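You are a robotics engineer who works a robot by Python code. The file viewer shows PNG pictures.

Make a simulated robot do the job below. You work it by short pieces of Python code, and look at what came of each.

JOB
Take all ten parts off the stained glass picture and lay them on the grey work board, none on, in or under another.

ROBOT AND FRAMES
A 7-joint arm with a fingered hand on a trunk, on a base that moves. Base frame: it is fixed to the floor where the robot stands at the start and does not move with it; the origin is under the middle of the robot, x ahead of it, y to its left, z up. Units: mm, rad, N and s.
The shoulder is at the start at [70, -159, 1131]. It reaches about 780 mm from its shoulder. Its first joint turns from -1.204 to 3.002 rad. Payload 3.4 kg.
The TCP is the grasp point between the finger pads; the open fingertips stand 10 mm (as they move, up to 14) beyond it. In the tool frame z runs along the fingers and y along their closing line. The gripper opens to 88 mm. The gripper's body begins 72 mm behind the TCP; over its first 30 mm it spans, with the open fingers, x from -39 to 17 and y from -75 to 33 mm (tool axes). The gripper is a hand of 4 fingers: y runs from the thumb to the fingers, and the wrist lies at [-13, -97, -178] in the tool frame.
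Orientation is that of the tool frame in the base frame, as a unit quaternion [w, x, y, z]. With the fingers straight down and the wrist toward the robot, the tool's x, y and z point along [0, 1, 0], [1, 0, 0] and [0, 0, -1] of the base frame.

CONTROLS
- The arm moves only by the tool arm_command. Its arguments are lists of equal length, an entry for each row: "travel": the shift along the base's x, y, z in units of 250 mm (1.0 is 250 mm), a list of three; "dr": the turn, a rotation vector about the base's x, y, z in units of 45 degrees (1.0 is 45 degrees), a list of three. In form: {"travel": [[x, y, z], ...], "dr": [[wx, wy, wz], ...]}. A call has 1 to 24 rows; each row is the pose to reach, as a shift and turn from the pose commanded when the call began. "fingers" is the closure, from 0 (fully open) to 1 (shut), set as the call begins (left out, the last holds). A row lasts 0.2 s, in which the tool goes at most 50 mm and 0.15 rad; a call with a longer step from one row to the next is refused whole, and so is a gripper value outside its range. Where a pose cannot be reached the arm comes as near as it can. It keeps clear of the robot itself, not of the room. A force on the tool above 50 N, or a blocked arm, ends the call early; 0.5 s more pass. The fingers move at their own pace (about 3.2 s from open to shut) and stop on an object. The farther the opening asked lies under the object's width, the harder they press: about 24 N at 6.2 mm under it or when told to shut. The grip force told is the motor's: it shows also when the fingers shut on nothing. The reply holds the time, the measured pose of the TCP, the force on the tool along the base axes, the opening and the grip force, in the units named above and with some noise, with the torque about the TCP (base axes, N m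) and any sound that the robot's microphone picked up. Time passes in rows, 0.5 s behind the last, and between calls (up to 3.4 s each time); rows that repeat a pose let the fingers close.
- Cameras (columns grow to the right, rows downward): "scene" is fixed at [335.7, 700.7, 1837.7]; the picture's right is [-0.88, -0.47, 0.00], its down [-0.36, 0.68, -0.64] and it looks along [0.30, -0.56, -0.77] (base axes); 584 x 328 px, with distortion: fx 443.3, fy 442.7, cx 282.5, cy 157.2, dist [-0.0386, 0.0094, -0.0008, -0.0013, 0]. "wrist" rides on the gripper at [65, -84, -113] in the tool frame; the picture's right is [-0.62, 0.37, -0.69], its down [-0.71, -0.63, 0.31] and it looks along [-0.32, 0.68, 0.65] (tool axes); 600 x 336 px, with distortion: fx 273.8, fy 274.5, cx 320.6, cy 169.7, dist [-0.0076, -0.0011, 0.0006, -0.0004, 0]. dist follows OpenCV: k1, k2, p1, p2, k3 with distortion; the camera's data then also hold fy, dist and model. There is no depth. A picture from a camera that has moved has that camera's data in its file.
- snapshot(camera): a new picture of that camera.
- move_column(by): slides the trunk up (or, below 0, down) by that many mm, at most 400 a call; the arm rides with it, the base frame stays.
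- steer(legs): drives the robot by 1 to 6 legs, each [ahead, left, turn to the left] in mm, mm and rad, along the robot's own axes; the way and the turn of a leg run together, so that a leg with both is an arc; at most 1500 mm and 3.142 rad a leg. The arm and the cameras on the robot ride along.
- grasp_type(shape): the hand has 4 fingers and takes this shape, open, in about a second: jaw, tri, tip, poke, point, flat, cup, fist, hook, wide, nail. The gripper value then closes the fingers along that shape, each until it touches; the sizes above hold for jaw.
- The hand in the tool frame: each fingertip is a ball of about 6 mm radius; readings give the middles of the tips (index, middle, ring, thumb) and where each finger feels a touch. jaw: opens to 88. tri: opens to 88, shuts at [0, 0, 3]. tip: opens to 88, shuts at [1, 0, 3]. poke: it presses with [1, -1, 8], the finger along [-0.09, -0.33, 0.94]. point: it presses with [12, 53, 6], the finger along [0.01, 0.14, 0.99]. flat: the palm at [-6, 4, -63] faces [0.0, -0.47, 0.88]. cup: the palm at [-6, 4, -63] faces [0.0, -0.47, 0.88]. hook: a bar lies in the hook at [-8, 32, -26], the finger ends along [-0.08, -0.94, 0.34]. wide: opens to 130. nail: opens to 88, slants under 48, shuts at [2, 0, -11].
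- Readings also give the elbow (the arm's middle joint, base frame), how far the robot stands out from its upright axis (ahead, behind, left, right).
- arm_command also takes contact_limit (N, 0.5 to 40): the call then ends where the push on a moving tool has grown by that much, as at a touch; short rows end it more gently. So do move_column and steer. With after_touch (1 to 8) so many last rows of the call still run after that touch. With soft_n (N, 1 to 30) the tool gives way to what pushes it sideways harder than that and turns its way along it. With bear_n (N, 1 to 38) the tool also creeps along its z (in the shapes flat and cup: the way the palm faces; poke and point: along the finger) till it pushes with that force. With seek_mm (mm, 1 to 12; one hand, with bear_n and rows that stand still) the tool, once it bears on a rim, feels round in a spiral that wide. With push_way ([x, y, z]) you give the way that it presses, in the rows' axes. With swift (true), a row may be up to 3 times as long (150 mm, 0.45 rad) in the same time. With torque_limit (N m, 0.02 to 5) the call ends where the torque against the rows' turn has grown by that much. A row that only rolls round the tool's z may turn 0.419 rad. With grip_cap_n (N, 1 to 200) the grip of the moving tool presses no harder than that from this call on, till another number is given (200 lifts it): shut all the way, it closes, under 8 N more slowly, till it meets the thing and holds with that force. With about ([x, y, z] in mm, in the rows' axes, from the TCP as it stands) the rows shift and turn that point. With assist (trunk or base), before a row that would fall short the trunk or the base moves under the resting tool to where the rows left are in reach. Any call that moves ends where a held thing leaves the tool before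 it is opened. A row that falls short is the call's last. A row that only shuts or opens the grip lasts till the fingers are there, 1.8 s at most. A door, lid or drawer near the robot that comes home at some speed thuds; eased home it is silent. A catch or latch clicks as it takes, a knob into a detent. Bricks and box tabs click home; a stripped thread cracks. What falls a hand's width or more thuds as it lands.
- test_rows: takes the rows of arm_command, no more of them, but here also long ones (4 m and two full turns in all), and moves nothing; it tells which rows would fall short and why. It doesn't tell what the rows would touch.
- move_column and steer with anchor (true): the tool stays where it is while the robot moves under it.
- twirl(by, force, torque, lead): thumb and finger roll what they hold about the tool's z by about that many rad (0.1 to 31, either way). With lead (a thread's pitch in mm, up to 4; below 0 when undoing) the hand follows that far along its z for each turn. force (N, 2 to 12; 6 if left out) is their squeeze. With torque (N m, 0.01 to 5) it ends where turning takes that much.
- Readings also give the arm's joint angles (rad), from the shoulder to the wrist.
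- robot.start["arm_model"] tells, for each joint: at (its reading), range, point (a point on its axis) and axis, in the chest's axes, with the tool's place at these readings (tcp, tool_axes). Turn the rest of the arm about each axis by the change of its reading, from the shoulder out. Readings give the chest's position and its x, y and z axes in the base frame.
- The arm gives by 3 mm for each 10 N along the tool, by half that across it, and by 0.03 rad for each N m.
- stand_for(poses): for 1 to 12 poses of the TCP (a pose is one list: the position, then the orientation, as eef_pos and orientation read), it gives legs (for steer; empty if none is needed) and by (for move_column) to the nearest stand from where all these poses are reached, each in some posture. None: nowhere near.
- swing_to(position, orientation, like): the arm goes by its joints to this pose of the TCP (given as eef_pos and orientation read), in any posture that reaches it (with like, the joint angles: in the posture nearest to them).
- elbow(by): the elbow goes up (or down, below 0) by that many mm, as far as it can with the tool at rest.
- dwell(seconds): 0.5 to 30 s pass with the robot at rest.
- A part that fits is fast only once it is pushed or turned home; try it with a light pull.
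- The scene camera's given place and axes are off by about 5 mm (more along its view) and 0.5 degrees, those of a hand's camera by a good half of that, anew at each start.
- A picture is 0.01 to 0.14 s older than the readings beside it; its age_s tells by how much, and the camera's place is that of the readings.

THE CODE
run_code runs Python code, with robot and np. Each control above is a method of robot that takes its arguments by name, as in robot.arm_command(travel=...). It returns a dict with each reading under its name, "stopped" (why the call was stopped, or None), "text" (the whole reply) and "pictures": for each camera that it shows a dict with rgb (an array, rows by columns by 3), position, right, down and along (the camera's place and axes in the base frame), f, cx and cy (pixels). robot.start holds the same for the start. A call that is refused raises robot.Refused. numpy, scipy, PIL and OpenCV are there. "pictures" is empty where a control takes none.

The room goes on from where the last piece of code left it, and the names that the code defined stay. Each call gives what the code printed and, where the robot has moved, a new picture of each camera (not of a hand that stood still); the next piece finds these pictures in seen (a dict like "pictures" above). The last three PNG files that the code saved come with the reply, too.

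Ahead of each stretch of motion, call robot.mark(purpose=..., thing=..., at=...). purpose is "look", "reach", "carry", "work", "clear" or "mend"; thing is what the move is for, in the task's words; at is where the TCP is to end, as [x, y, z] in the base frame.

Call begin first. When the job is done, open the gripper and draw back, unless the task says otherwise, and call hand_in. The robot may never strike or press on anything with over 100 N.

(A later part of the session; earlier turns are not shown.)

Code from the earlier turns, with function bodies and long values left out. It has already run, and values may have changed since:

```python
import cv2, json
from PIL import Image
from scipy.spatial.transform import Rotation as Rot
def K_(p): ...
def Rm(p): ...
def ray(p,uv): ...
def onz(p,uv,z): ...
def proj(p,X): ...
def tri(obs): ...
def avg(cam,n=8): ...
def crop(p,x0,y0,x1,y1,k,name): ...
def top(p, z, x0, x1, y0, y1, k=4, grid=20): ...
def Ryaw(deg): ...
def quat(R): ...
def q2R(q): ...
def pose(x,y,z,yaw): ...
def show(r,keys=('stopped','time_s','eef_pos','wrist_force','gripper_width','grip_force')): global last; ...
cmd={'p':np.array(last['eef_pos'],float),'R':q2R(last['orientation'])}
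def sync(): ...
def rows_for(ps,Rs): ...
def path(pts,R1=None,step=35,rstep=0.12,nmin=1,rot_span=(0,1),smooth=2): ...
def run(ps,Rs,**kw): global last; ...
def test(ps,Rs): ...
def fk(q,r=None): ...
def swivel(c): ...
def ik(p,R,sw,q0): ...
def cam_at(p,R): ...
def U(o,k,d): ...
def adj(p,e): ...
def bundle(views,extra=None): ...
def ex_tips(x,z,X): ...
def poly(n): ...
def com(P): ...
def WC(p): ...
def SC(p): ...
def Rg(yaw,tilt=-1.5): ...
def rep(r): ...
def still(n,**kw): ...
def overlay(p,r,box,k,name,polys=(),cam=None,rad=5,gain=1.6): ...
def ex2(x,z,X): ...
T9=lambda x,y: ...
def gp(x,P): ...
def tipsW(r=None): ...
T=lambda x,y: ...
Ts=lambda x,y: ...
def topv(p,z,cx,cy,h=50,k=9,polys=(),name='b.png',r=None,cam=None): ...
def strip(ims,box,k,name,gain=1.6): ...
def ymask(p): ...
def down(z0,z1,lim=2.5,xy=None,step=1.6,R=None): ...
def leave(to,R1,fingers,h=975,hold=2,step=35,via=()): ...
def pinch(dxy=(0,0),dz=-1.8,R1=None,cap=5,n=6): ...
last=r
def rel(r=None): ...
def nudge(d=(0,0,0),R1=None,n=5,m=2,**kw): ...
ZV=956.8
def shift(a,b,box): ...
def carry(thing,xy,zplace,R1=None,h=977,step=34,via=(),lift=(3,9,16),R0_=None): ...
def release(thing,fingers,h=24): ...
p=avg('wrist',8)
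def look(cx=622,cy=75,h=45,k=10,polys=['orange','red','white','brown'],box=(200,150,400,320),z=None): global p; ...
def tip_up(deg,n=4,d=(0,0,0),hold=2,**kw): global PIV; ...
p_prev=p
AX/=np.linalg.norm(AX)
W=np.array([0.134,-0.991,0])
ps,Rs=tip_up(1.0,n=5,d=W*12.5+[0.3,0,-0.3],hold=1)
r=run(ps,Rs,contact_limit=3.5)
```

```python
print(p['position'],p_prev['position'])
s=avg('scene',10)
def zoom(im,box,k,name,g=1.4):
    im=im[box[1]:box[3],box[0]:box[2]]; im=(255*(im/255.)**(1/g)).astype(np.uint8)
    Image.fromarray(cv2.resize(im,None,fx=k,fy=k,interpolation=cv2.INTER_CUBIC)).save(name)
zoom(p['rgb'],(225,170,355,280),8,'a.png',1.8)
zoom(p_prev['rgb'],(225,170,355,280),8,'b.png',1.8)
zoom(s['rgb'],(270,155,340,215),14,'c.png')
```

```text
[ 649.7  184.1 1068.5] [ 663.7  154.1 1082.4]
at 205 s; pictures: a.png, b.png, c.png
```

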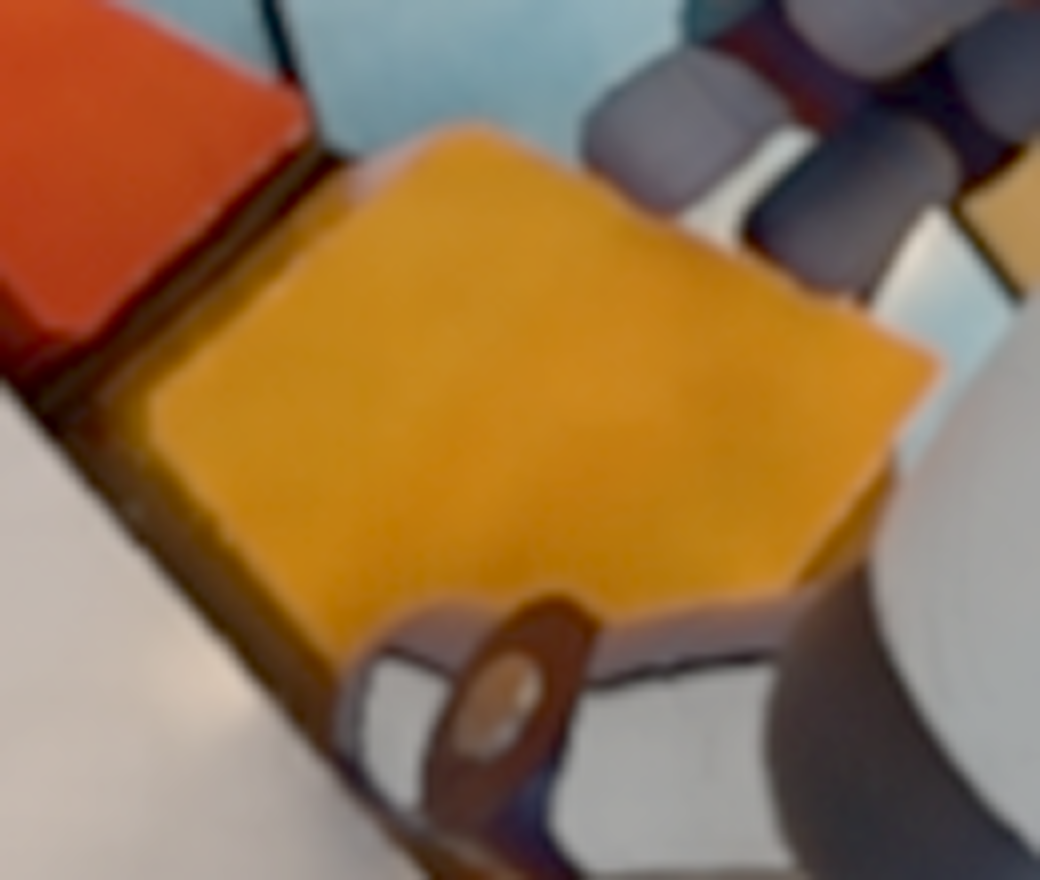

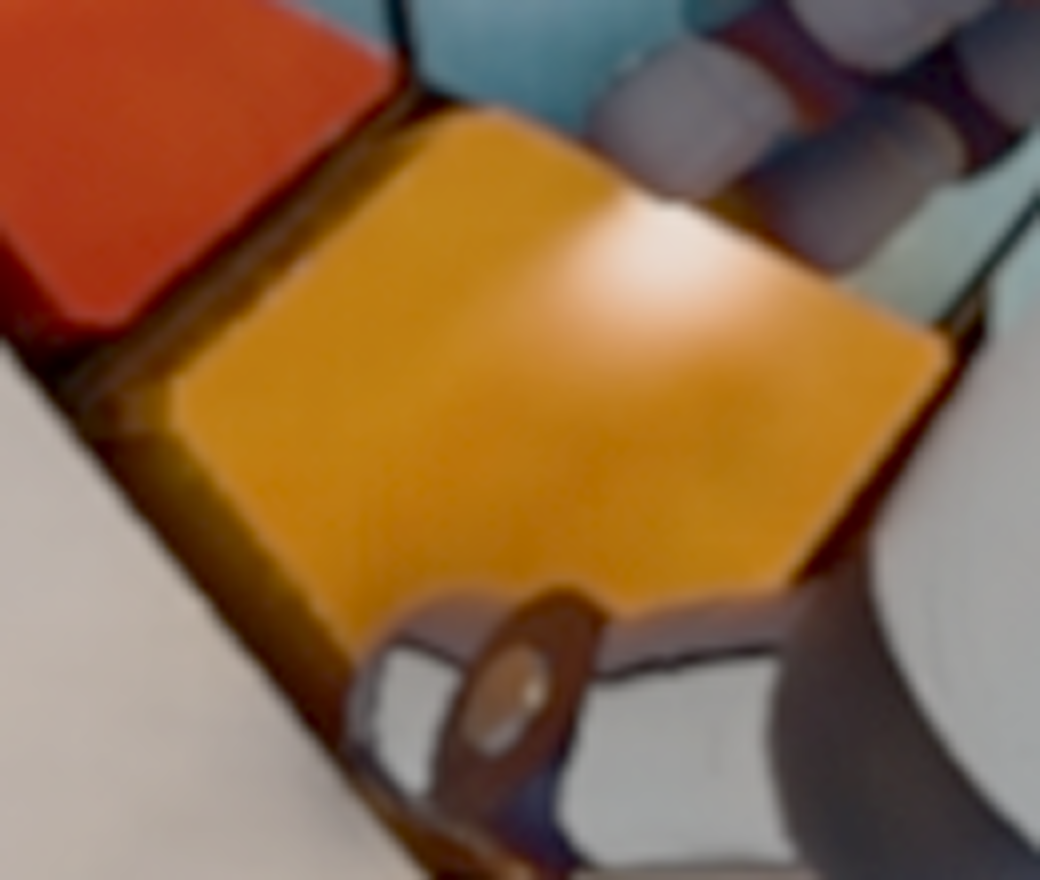

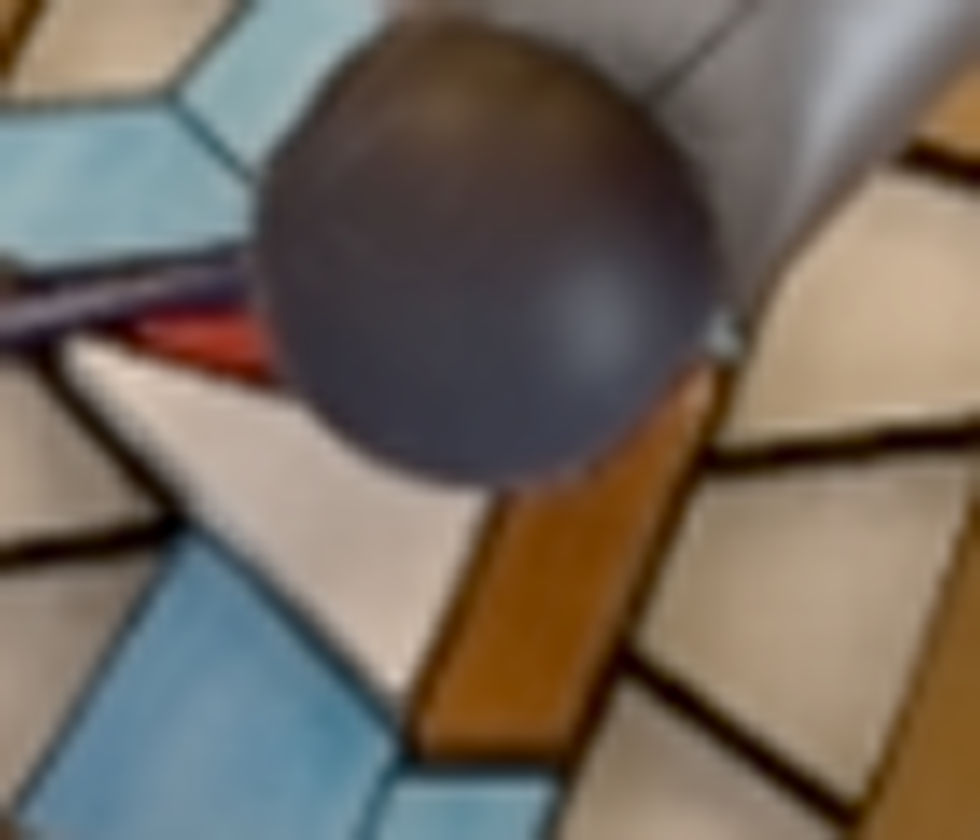

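```python
from scipy.optimize import least_squares
U=lambda a:(np.array(a,float)+0.5)/8-0.5+[225,170]
a0=U([(172,405),(480,108),(955,355)]); a1=U([(148,420),(465,125),(945,368)])
r0=U([(85,328),(400,70)]); r1=U([(60,343),(308,115)])
C0=WC(p_prev); C1=dict(WC(p))
X0=onz(C0,a0,ZV); Q0=onz(C0,r0,ZV); Q1=onz(C1,r1,ZV); print(X0,Q0,Q1)
C1['position']=np.array(C1['position'])+(Q0-Q1).mean(0)
BL=X0[0]+np.array([-40,-5,0]); c0=BL+[0,0,-15]
for dy in(0,1,2,3):
    def f(x):
        Q=Rot.from_rotvec(x[:3]).as_matrix(); Y=(X0-c0)@Q.T+c0+x[3:]
        return np.r_[(proj(C1,Y)-a1).ravel(),x[5]*3,(x[3:5]@W[:2]-dy)*3,x[3]*0.5,x[2]*30]
    o=least_squares(f,np.zeros(6)); x=o.x; Q=Rot.from_rotvec(x[:3]).as_matrix()
    B=X0-[0,0,15]; print(dy,np.degrees(x[:3]),x[3:],round(o.cost,2)); print((B-c0)@Q.T+c0+x[3:]-B)
```

```text
[[639.35  96.97 956.8 ]
 [644.06  66.88 956.8 ]
 [606.1   38.32 956.8 ]] [[646.15  99.18 956.8 ]
 [649.24  71.07 956.8 ]] [[646.12  99.12 956.8 ]
 [649.75  71.35 956.8 ]]
0 [-13.96  -9.33  -0.05] [2.79 0.04 0.29] 4.28
[[ 2.36  0.65  5.51]
 [ 1.68  1.63 13.49]
 [ 1.6   1.75 14.25]]
1 [-14.04  -7.85  -0.08] [ 2.15 -0.92  0.17] 1.9
[[ 1.87 -0.46  4.38]
 [ 1.28  0.51 12.29]
 [ 1.12  0.78 14.05]]
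2 [-14.08  -6.3   -0.13] [ 1.52 -1.89  0.06] 0.65
[[ 1.35 -1.6   3.2 ]
 [ 0.85 -0.64 11.02]
 [ 0.63 -0.21 13.81]]
3 [-14.1   -4.68  -0.22] [ 0.88 -2.87 -0.04] 0.45
[[ 0.82 -2.77  1.99]
 [ 0.39 -1.84  9.69]
 [ 0.12 -1.22 13.55]]
at 205 s; pictures: none, as the robot has not moved
```

```python
q=robot.snapshot(camera='wrist'); print(q.keys()); print(q['text'])
```

```text
dict_keys(['stopped', 'text', 'taken', 'pictures'])
taken
at 205 s; pictures: none, as the robot has not moved
```

```python
PIV=np.array([611.0,96.5,955.8])
AX=np.array([-0.83,-0.56,0.]); AX/=np.linalg.norm(AX)
ps,Rs=tip_up(3.5,n=3,d=(-0.3,0.6,0.2))
test(ps,Rs)
robot.mark(purpose='work',thing='orange part',at=ps[-1].tolist())
r=run(ps,Rs); rep(r); rel(); print(cmd['p'])
look(cy=65,h=50,k=9)
```

```text
every row is in reach
fingertips at the last pose, as now bent (base frame): [[632.0, 58.0, 971.0], [619.0, 48.0, 971.0], [592.0, 80.0, 1018.0], [612.0, 97.0, 961.0]]
time_s: 206.4 | eef_pos: [620.5, 71.3, 969.5] | wrist_force: [1.2, 1.3, 1.7] | mean force: [1.08, 1.21, 1.15] | wrist_torque: [0.1, 0.01, -0.01] | gripper_width: 32.7 | grip_force: 4.0 | fingertips: [[8.0, 17.1, 4.1], [-8.1, 21.6, 2.4], [-20.9, -4.5, -52.4], [0.1, -27.0, 1.7]] | touch: [[5.3, 13.2, 4.0], [-9.2, 18.0, 3.3], -, [-1.5, -28.3, 9.2]] | tipsW [[633.5, 57.0, 969.7], [619.2, 48.2, 971.4], [613.2, 96.2, 962.0]]
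rel touch [[-2.7, -3.9, -0.1], [-1.1, -3.6, 0.9], None, [-1.6, -1.3, 7.5]]
[619.85  72.17 970.1 ]
at 206 s; pictures: scene, wrist, b.png, a.png
```

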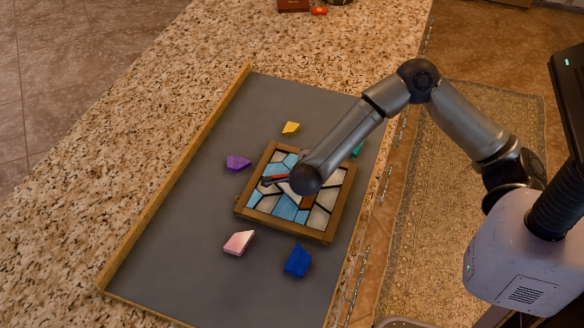

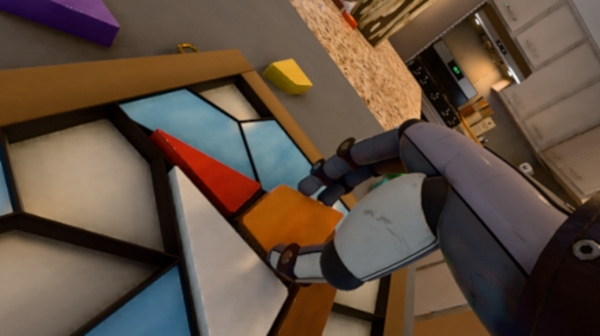

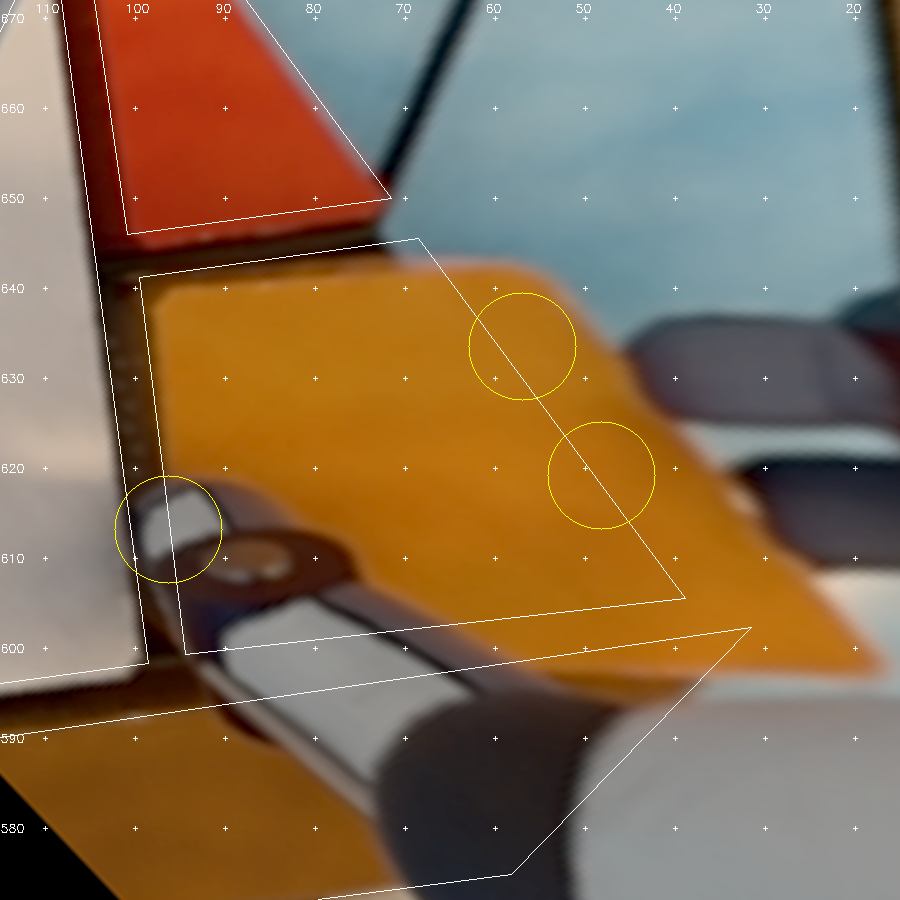

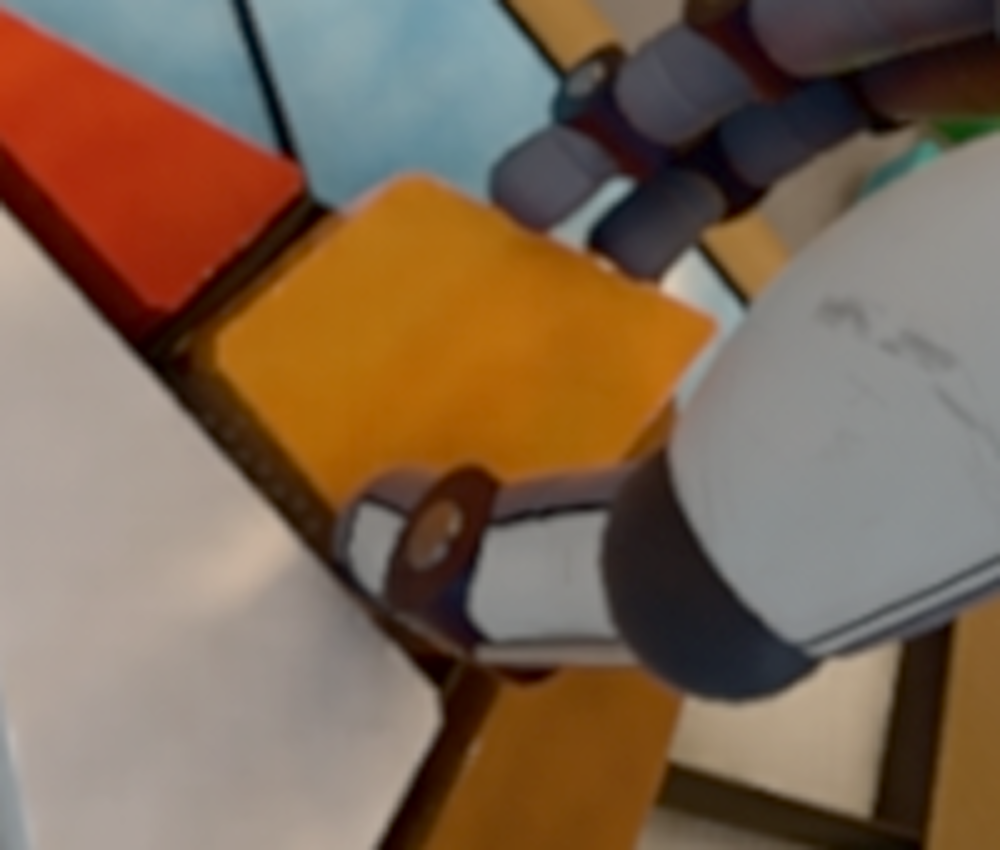

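```python
p0=cmd['p'].copy()
ps=[p0+W*a+[0.5*min(1,a/4),0,b] for a,b in [(1.5,0.5),(4,0.9),(7,1.0),(10,1.0),(13,1.0),(13.5,1.0)]]
robot.mark(purpose='work',thing='orange part',at=ps[-1].tolist())
r=run(ps,[cmd['R']]*len(ps),contact_limit=4); rep(r); rel(); print(cmd['p'])
look(cy=65,h=50,k=9)
```

```text
time_s: 207.8 | eef_pos: [621.7, 57.7, 971.4] | wrist_force: [0.3, 1.4, 0.8] | wrist_torque: [0.04, 0.03, 0.01] | gripper_width: 32.1 | grip_force: 3.1 | fingertips: [[8.2, 16.6, 2.4], [-7.8, 22.8, 2.4], [-21.0, -4.8, -50.8], [0.6, -27.8, 2.9]] | touch: [[6.0, 11.5, 3.3], [-8.9, 18.0, 4.8], -, [-3.2, -27.8, 9.1]] | tipsW [[634.5, 44.2, 973.3], [621.0, 33.6, 973.6], [614.8, 83.3, 962.4]]
rel touch [[-2.2, -5.1, 0.9], [-1.1, -4.8, 2.4], None, [-3.8, 0.0, 6.2]]
[622.15  58.8  971.1 ]
at 208 s; pictures: scene, wrist, b.png, a.png
```

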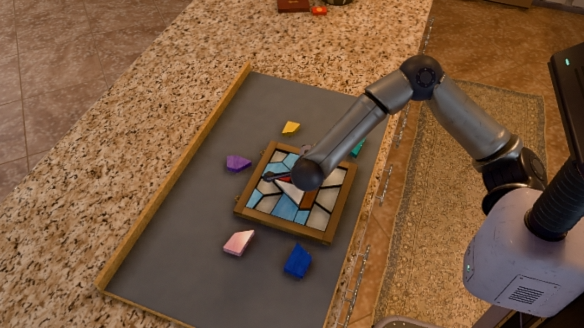

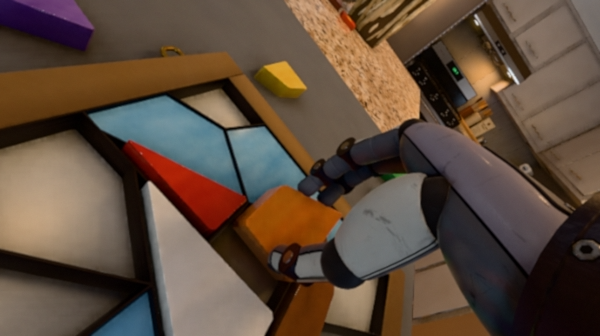

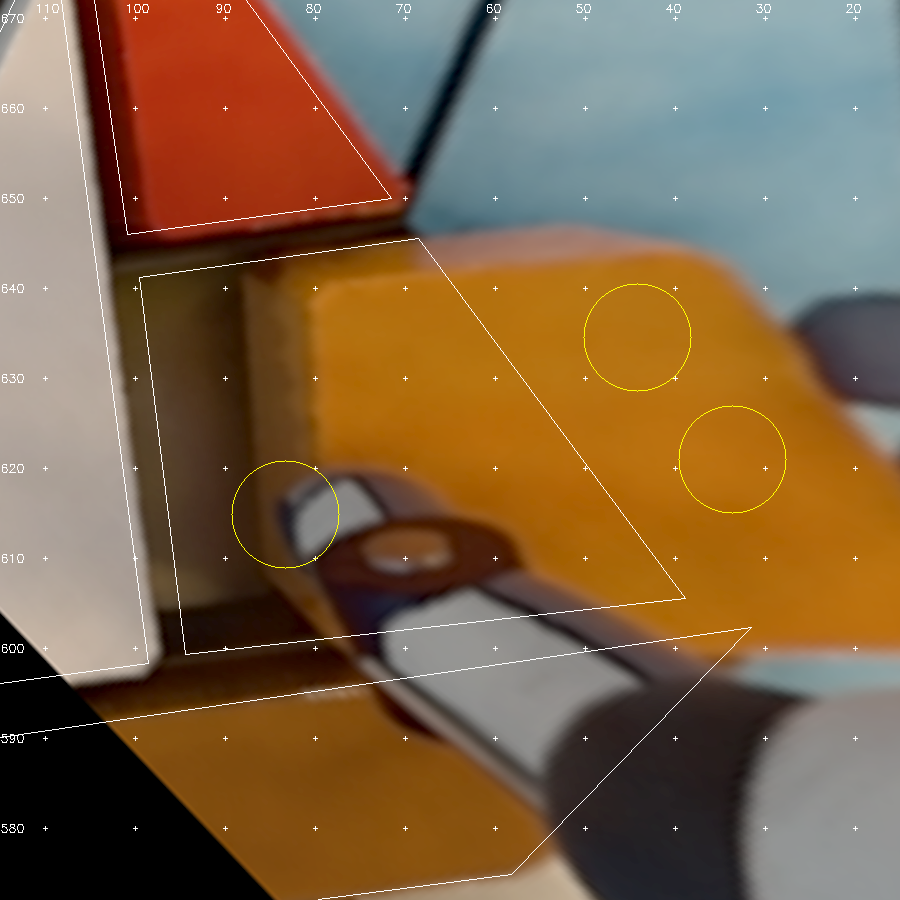

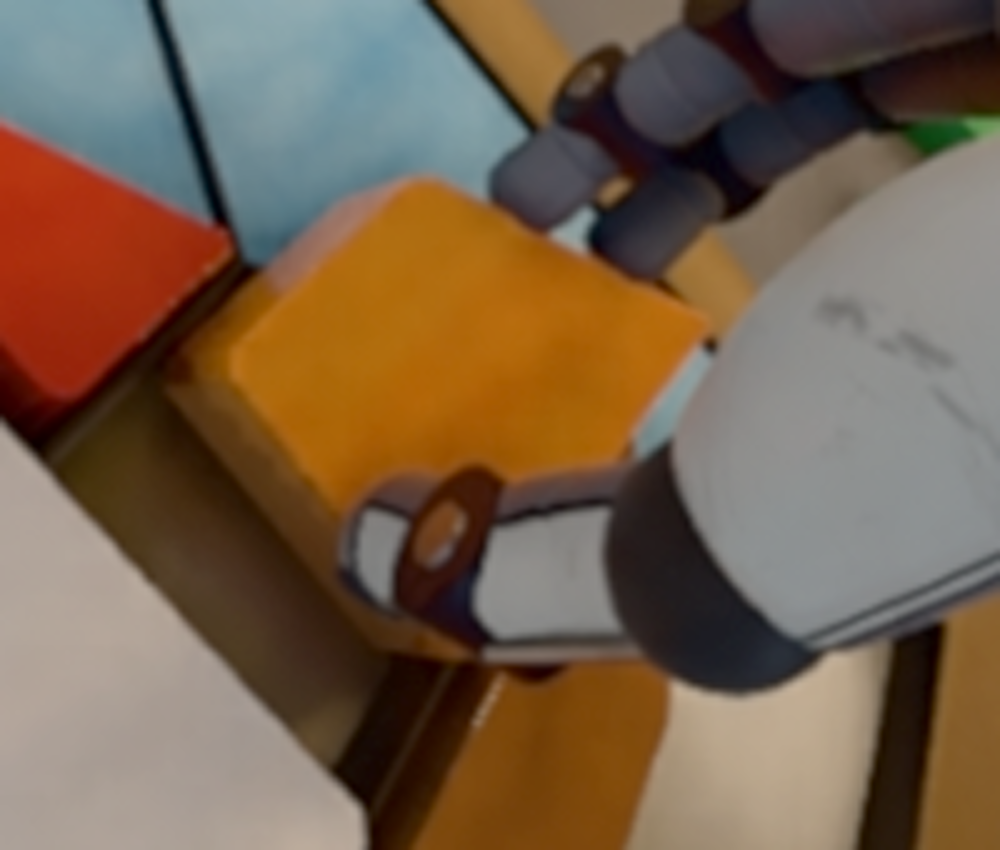

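```python
PIV=cmd['p']+(np.array([602.5,79,941.5])-np.array(last['eef_pos']))
AX=np.array([-0.87,-0.49,0.]); AX/=np.linalg.norm(AX)
ps,Rs=tip_up(-4.5,n=3,hold=0)
robot.mark(purpose='work',thing='orange part',at=ps[-1].tolist())
r=run(ps,Rs); rep(r); rel(); print(cmd['p'])
if not r['stopped']:
    p0=cmd['p'].copy(); R0_=cmd['R']; ty=R0_[:,1]; tz=R0_[:,2]
    ps=[p0+[0,0,1.0],p0+[0,0,1.5]-0.5*ty,p0+[0,0,1.5]-2.5*ty,p0+[0,0,0.5]-4.2*ty]
    robot.mark(purpose='reach',thing='orange part',at=(ps[-1]+8*tz).tolist())
    r=run(ps,[R0_]*4,fingers=(88-51)/88); rep(r); rel(); print(cmd['p'])
look(cy=65,h=50,k=9)
```

```text
time_s: 208.8 | eef_pos: [621.9, 57.4, 969.9] | wrist_force: [-1.0, 0.8, 2.1] | wrist_torque: [0.02, 0.03, -0.02] | gripper_width: 32.7 | grip_force: 4.1 | fingertips: [[6.5, 15.8, 3.4], [-7.8, 22.3, 2.6], [-20.7, -5.0, -52.4], [-1.5, -27.7, 3.4]] | touch: [[6.0, 12.3, 4.7], [-8.4, 18.6, 4.4], -, [-4.8, -28.2, 9.6]] | tipsW [[633.0, 44.0, 969.2], [621.2, 33.6, 970.3], [612.7, 82.7, 962.4]]
rel touch [[-0.5, -3.5, 1.3], [-0.6, -3.7, 1.8], None, [-3.3, -0.5, 6.2]]
[623.26  56.83 968.81]
time_s: 210.2 | eef_pos: [622.1, 60.2, 968.9] | wrist_force: [0.1, -0.5, 0.1] | wrist_torque: [-0.01, 0.01, -0.03] | gripper_width: 52.5 | grip_force: 0.0 | fingertips: [[7.1, 31.1, 3.0], [-7.8, 30.6, 3.4], [-20.5, -6.2, -47.3], [0.3, -33.3, 2.7]] | tipsW [[638.1, 32.5, 970.9], [623.8, 28.5, 969.8], [613.0, 91.4, 961.3]]
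rel touch None
[622.04  60.8  968.72]
at 210 s; pictures: scene, wrist, b.png, a.png
```

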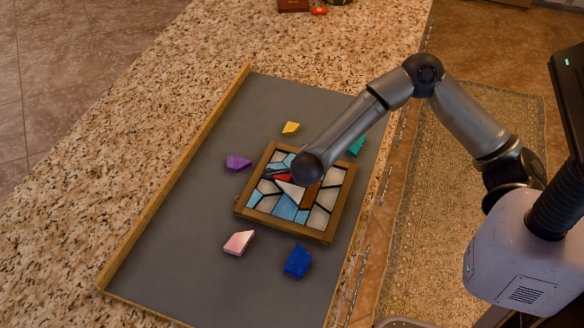

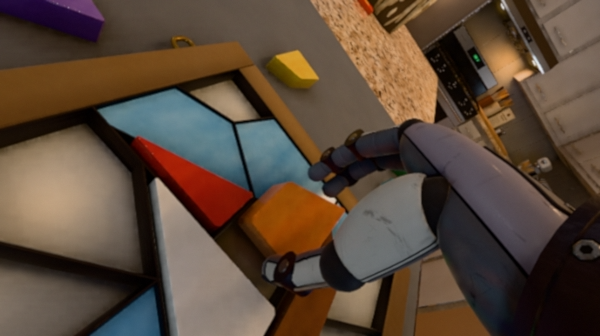

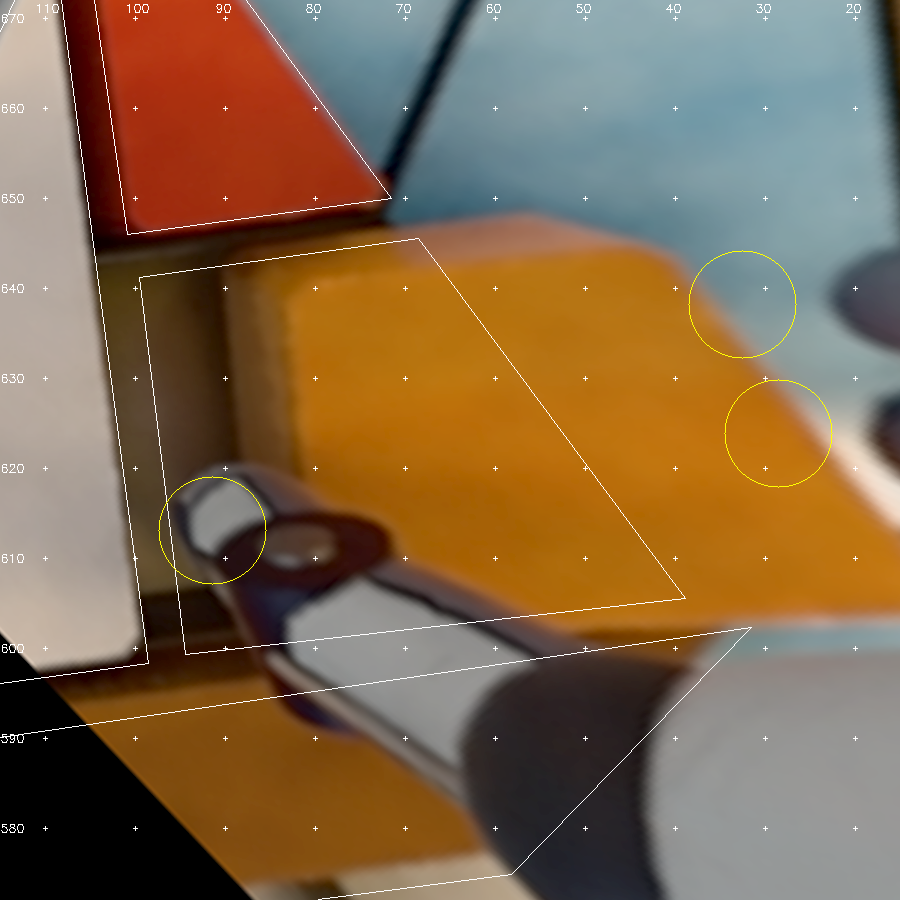

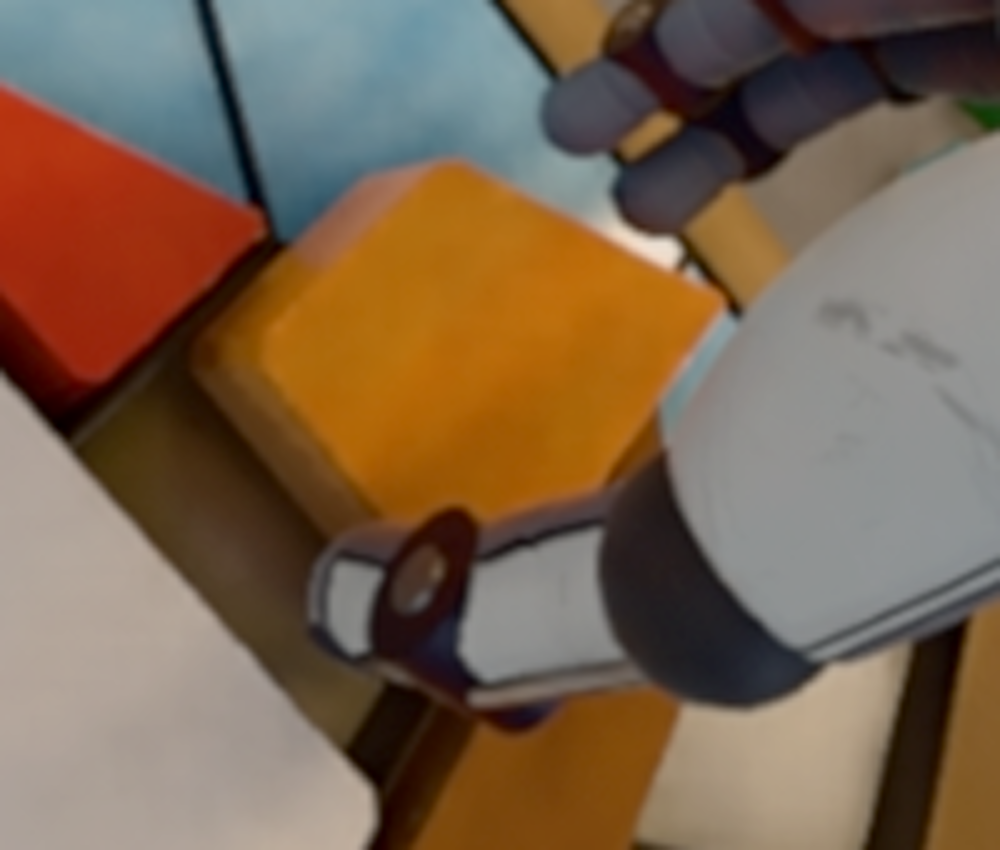

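```python
r=nudge((1.6,-1.2,-8.0),n=3,m=3,contact_limit=3); rep(r); rel()
if not r['stopped']:
    r=pinch(dxy=(-0.3,1.0),dz=-0.3,cap=4.5,n=6); rep(r); rel(); print(cmd['p'])
look(cy=65,h=50,k=9)
```

```text
time_s: 211.5 | eef_pos: [623.9, 58.0, 960.1] | wrist_force: [0.1, -0.2, -0.1] | wrist_torque: [-0.01, -0.01, 0.02] | gripper_width: 51.7 | grip_force: 0.0 | fingertips: [[7.1, 31.1, 3.0], [-7.8, 30.6, 3.4], [-20.5, -6.2, -47.3], [0.3, -33.3, 2.7]] | tipsW [[639.9, 30.3, 962.1], [625.6, 26.3, 961.0], [614.8, 89.2, 952.5]]
rel touch None
time_s: 214.3 | eef_pos: [624.0, 59.0, 959.8] | wrist_force: [0.4, -0.5, -0.7] | mean force: [0.16, -0.05, 0.06] | wrist_torque: [0.02, 0.01, -0.02] | gripper_width: 37.7 | grip_force: 4.8 | fingertips: [[8.4, 18.1, 4.0], [-7.3, 25.1, 3.4], [-20.8, -5.4, -52.1], [-0.3, -30.9, 1.3]] | touch: [[5.8, 14.9, 3.0], [-9.4, 19.4, 2.6], -, [-0.2, -26.7, 1.7]] | tipsW [[637.6, 43.9, 959.0], [624.6, 32.6, 959.9], [614.9, 88.0, 953.9]]
rel touch [[-2.6, -3.2, -1.0], [-2.1, -5.7, -0.8], None, [0.1, 4.2, 0.4]]
[623.34  60.6  960.42]
at 214 s; pictures: scene, wrist, b.png, a.png
```

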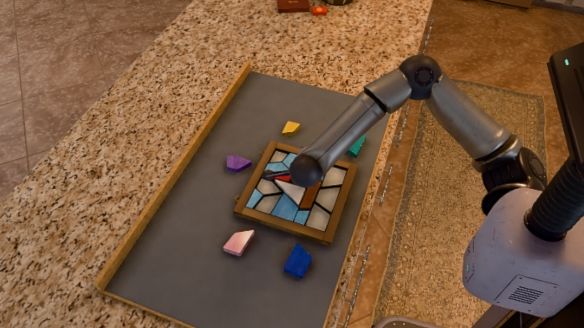

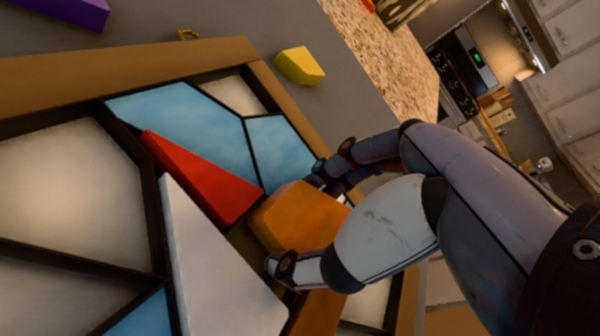

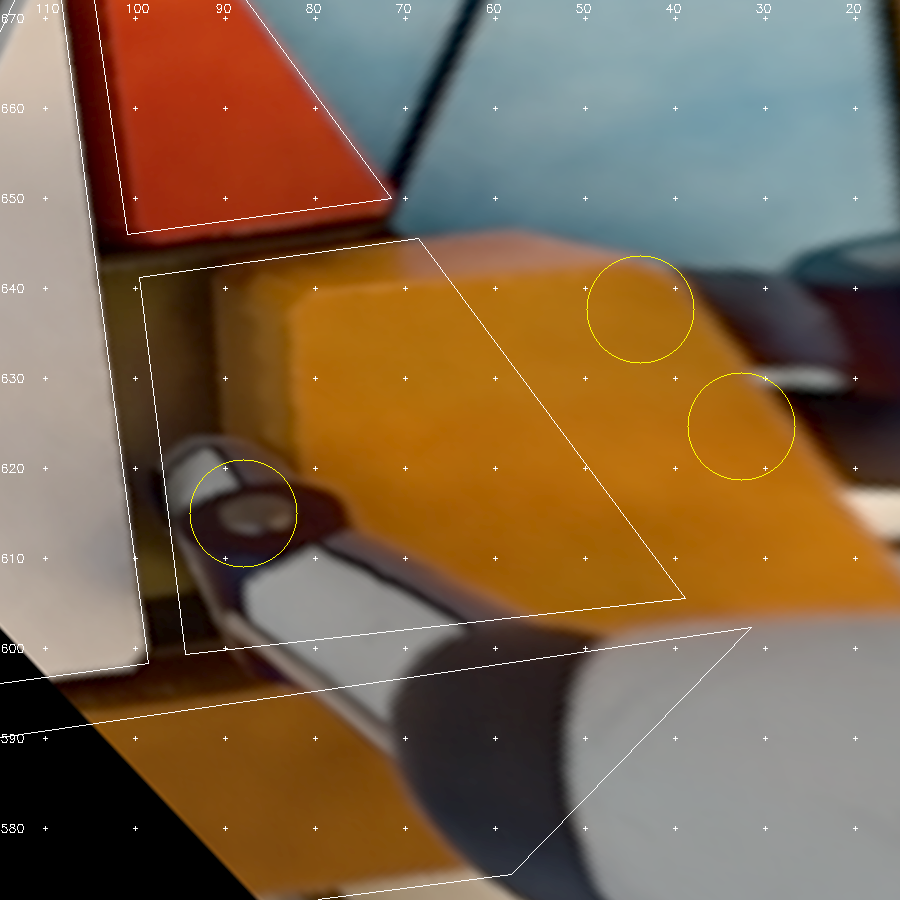

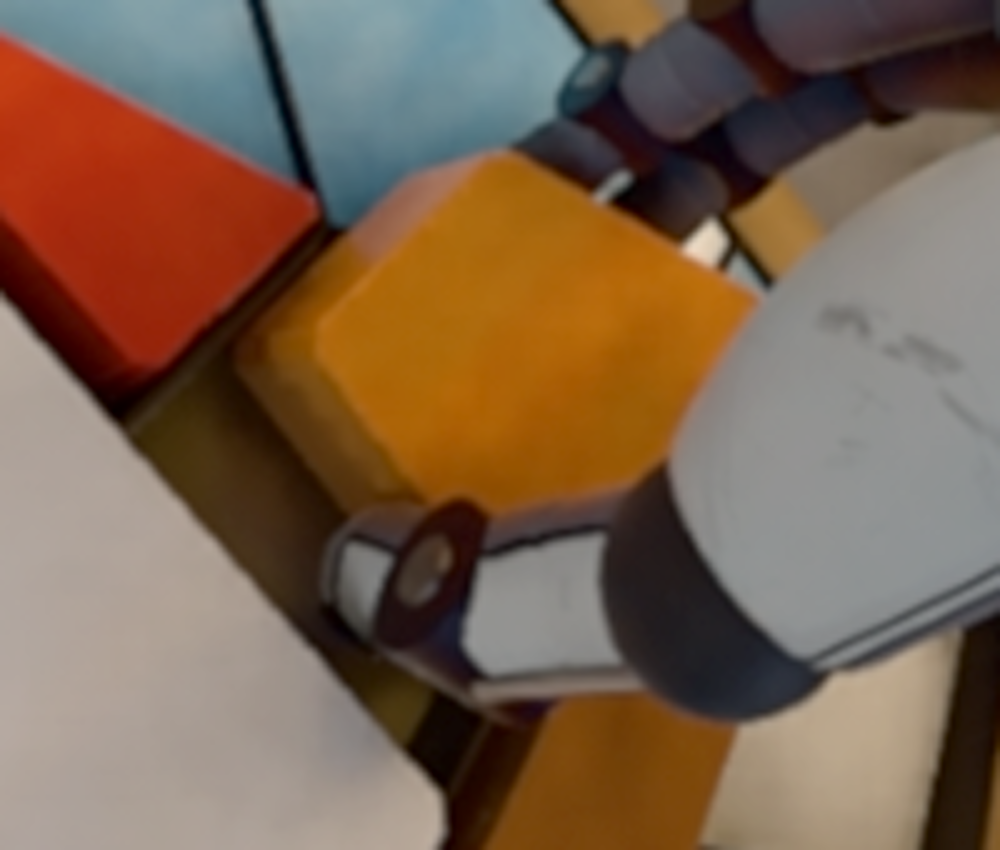

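```python
s=avg('scene',8)
im=top(SC(s),940,400,960,-330,470,1.25,50); Image.fromarray((255*(im/255.)**(1/1.3)).astype(np.uint8)).save('a.png')
zoom(p['rgb'],(225,170,355,280),8,'b.png',1.8)
print(cmd['R'],q2R(last['orientation']))
```

```text
[[ 0.95  0.29  0.08]
 [ 0.3  -0.95 -0.12]
 [ 0.04  0.14 -0.99]] [[ 0.95  0.29  0.09]
 [ 0.3  -0.95 -0.13]
 [ 0.05  0.15 -0.99]]
at 214 s; pictures: a.png, b.png
```

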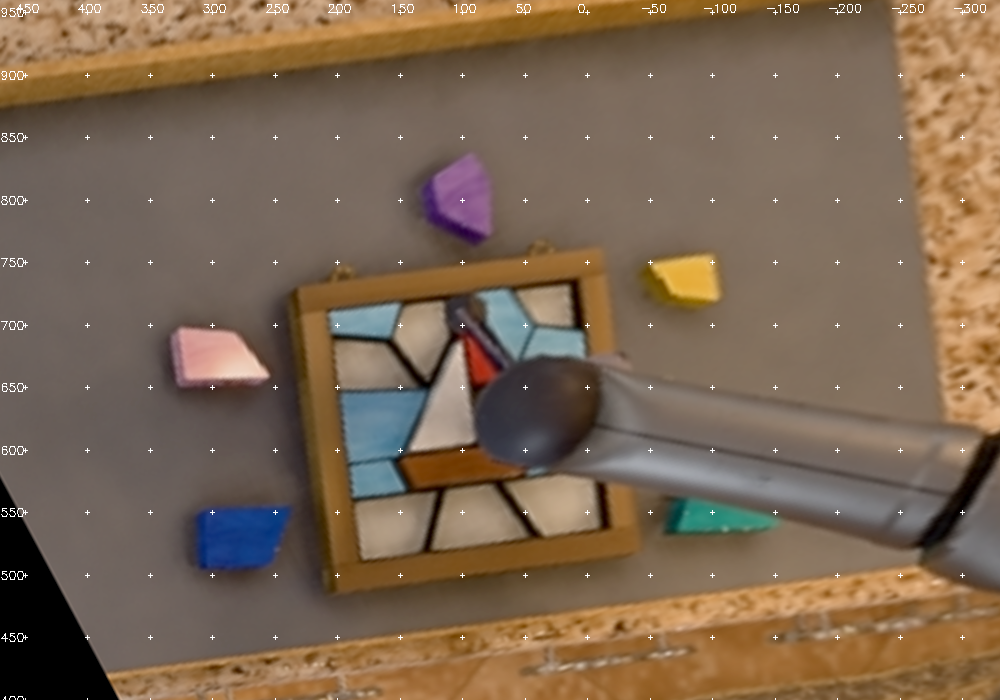

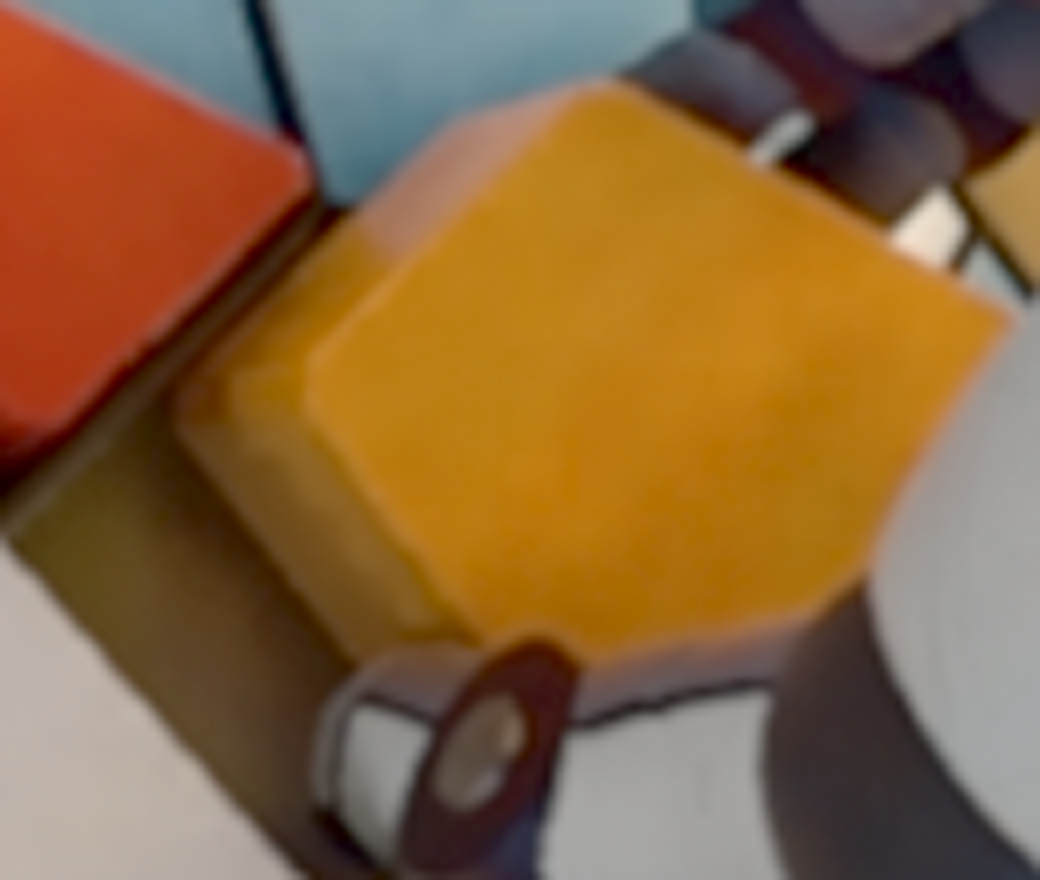

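```python
a1=U([(305,390),(590,72),(1020,318)]); r1=U([(18,432),(312,172)])
C1=dict(WC(p)); Q1=onz(C1,r1,ZV); print(Q0-Q1)
C1['position']=np.array(C1['position'])+(Q0-Q1).mean(0)
E=np.array([0.991,0.134])
def f(x):
    Q=Rot.from_rotvec(x[:3]).as_matrix(); Y=(X0-c0)@Q.T+c0+x[3:]
    return np.r_[(proj(C1,Y)-a1).ravel(),x[5]*3,(x[3:5]@E)*0.7,x[2]*30]
o=least_squares(f,np.r_[-0.2,-0.15,0,2,-15,0]); x=o.x; print(np.degrees(x[:3]),x[3:],o.cost)
Qp=Rot.from_rotvec(0.5*np.r_[x[:2],0]+0.5*np.radians(13.7)*np.array([-0.796,-0.606,0])).as_matrix()
Rflat=Qp.T@cmd['R']; print(Rflat)
Rpl=Rot.from_euler('z',30,degrees=True).as_matrix()@Rflat
hz=(Qp.T@(np.array(last['eef_pos'])-(c0+x[3:])))[2]; print('TCP over part bottom',hz)
test(*path([[624,60,984],[648,-82,980],[648,-82,944]],Rpl))
```

```text
[[ 0.01 -0.63  0.  ]
 [ 0.31 -0.5   0.  ]]
[-10.14  -9.92   2.53] [  3.08 -16.02  -0.02] 1.460737624104344
[[ 0.95  0.3  -0.08]
 [ 0.3  -0.95  0.06]
 [-0.06 -0.08 -1.  ]]
TCP over part bottom 11.009800588816503
every row is in reach
fingertips at the last pose, as now bent (base frame): [[666.0, -89.0, 938.0], [661.0, -106.0, 939.0], [635.0, -95.0, 997.0], [625.0, -62.0, 944.0]]
at 214 s; pictures: scene, wrist
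```

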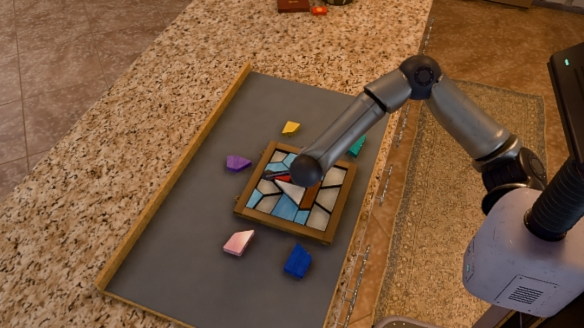

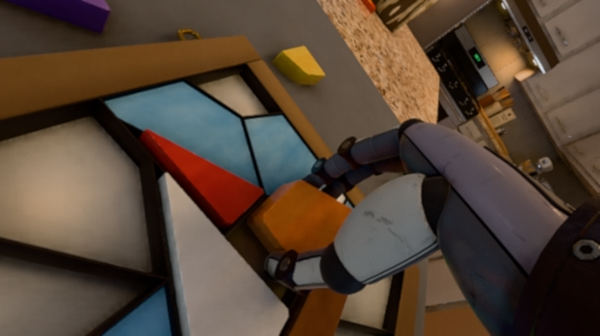

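```python
Qp2=Rot.from_rotvec(Rot.from_matrix(Qp).as_rotvec()*0.87).as_matrix()
Rpl=Rot.from_euler('z',30,degrees=True).as_matrix()@Qp2.T@cmd['R']
r=carry('orange part',(648,-84),946,Rpl,h=984,lift=(2,6,11,16)); rep(r); rel()
look(cx=648,cy=-80,h=75,k=6,polys=[],z=955)
```

```text
time_s: 217.1 | eef_pos: [647.1, -84.9, 949.9] | wrist_force: [0.0, -0.9, -1.0] | wrist_torque: [0.01, -0.04, 0.02] | gripper_width: 38.0 | grip_force: 4.9 | fingertips: [[7.4, 18.2, 3.9], [-7.3, 25.1, 3.4], [-20.9, -3.6, -53.1], [-0.3, -30.9, 1.3]] | touch: [[6.6, 15.3, 3.9], [-8.6, 20.2, 3.1], -, [-0.9, -26.8, 1.8]] | tipsW [[665.2, -91.8, 944.9], [660.3, -107.3, 945.6], [624.2, -64.1, 950.0]]
rel touch [[-0.8, -2.9, 0.0], [-1.3, -4.9, -0.3], None, [-0.6, 4.1, 0.5]]
at 217 s; pictures: scene, wrist, b.png, a.png
```

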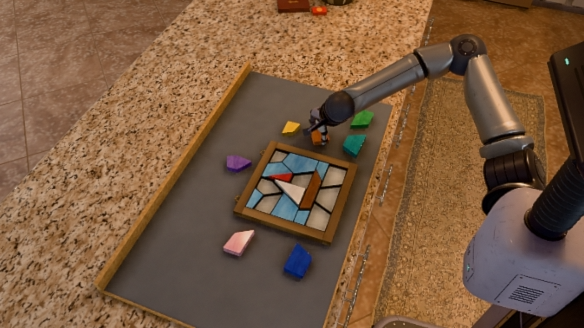

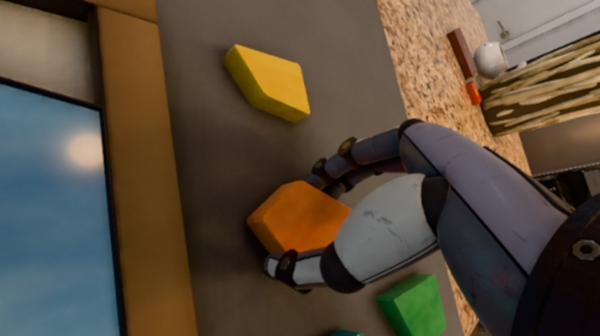

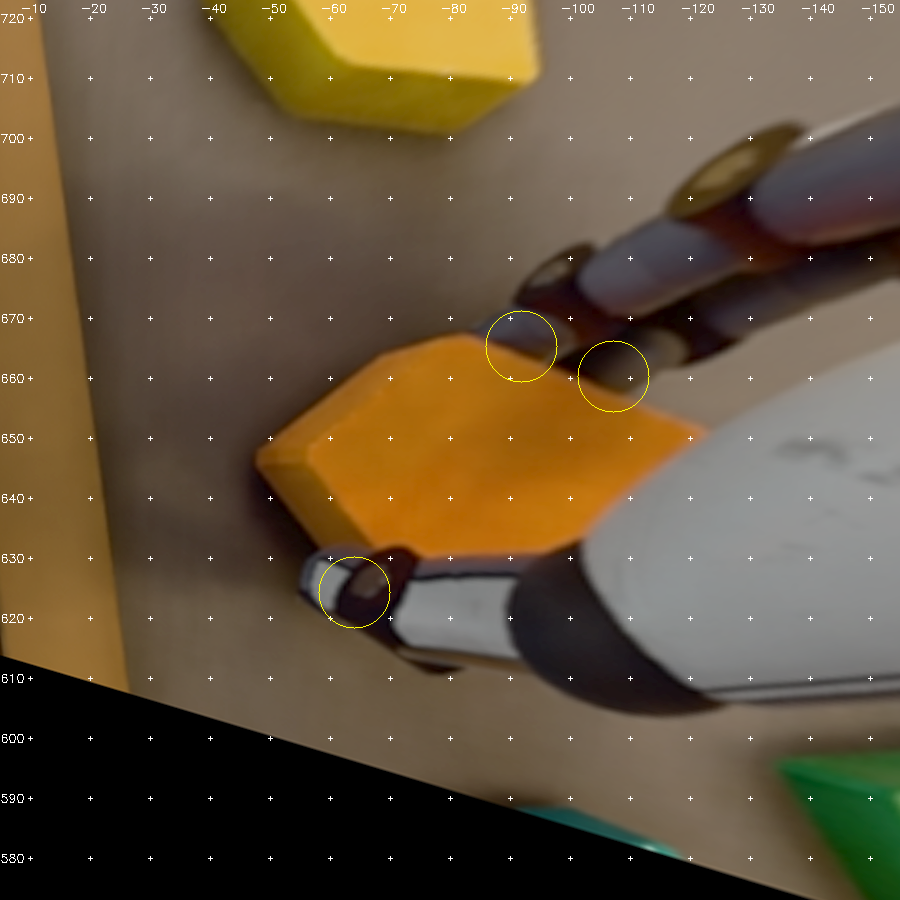

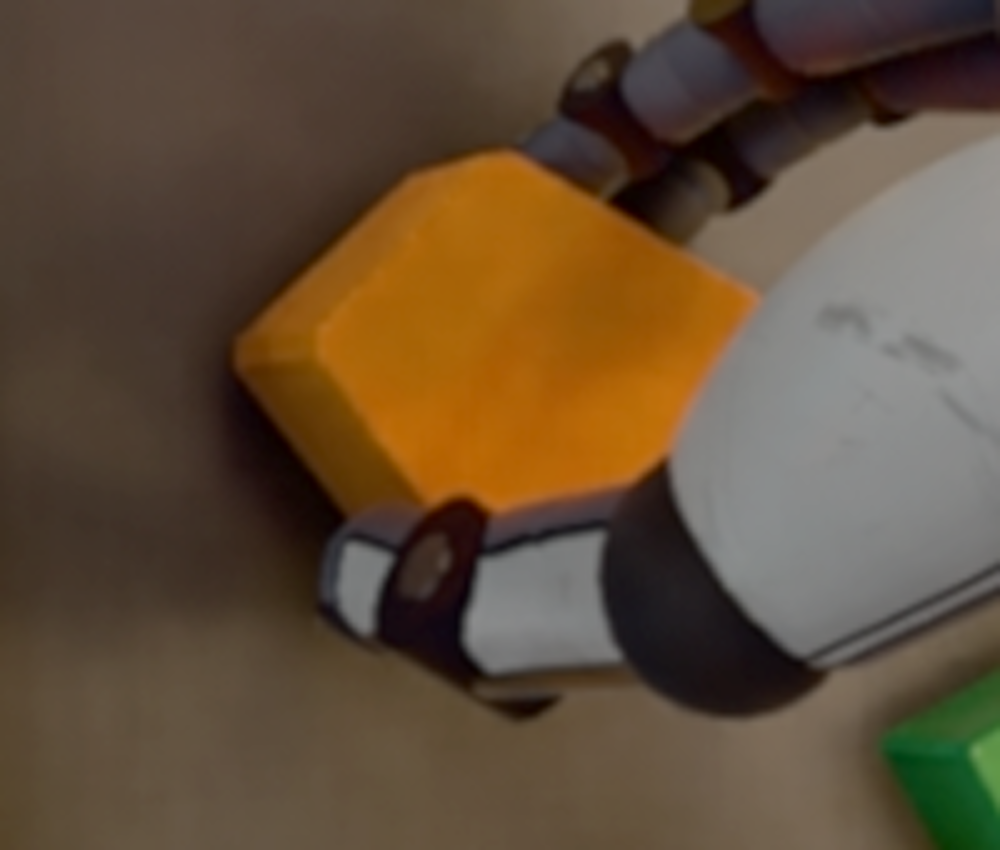

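```python
robot.mark(purpose='carry',thing='orange part',at=[648,-84,943])
r=down(947.5,939,2); rep(r); rel()
if r['stopped']:
    r=release('orange part',(88-52)/88,h=26); rep(r)
    Rw=Rg(81.5,-0.5)
    ps,Rs=path([[646,-75,988],[623.4,110,988],[623.4,117.9,972]],Rw,step=30,rstep=0.14,rot_span=(0.0,0.95))
    print(len(ps)); test(ps,Rs)
```

```text
time_s: 218.8 | eef_pos: [647.9, -85.2, 943.9] | wrist_force: [-0.2, -1.2, 0.2] | wrist_torque: [0.04, 0.04, -0.02] | gripper_width: 38.0 | grip_force: 4.2 | fingertips: [[7.4, 18.2, 3.9], [-7.3, 25.1, 3.4], [-20.9, -3.6, -53.1], [-0.3, -30.9, 1.3]] | touch: [[5.5, 14.7, 4.4], [-9.2, 20.1, 3.0], -, [-1.2, -27.5, 2.3]] | stopped in row 6: the force on the tool changed by as much as was asked; the commanded pose now lies on the row's line, as far along as the tool got | tipsW [[666.0, -92.2, 938.9], [661.1, -107.7, 939.7], [625.0, -64.4, 944.0]]
rel touch [[-1.9, -3.5, 0.5], [-1.9, -5.0, -0.4], None, [-0.9, 3.4, 1.0]]
time_s: 221.1 | eef_pos: [648.9, -84.3, 969.8] | wrist_force: [-0.2, -0.8, 0.7] | wrist_torque: [0.03, -0.01, 0.01] | gripper_width: 51.6 | grip_force: 0.1 | fingertips: [[8.3, 31.6, 3.2], [-6.9, 31.9, 2.7], [-21.1, -6.1, -46.1], [0.2, -33.3, 2.0]] | tipsW [[677.4, -99.8, 964.9], [667.3, -111.1, 966.0], [624.6, -61.5, 969.3]]
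21
every row is in reach
fingertips at the last pose, as now bent (base frame): [[621.0, 151.0, 969.0], [635.0, 149.0, 969.0], [644.0, 108.0, 1018.0], [619.0, 86.0, 969.0]]
at 221 s; pictures: scene, wrist
```

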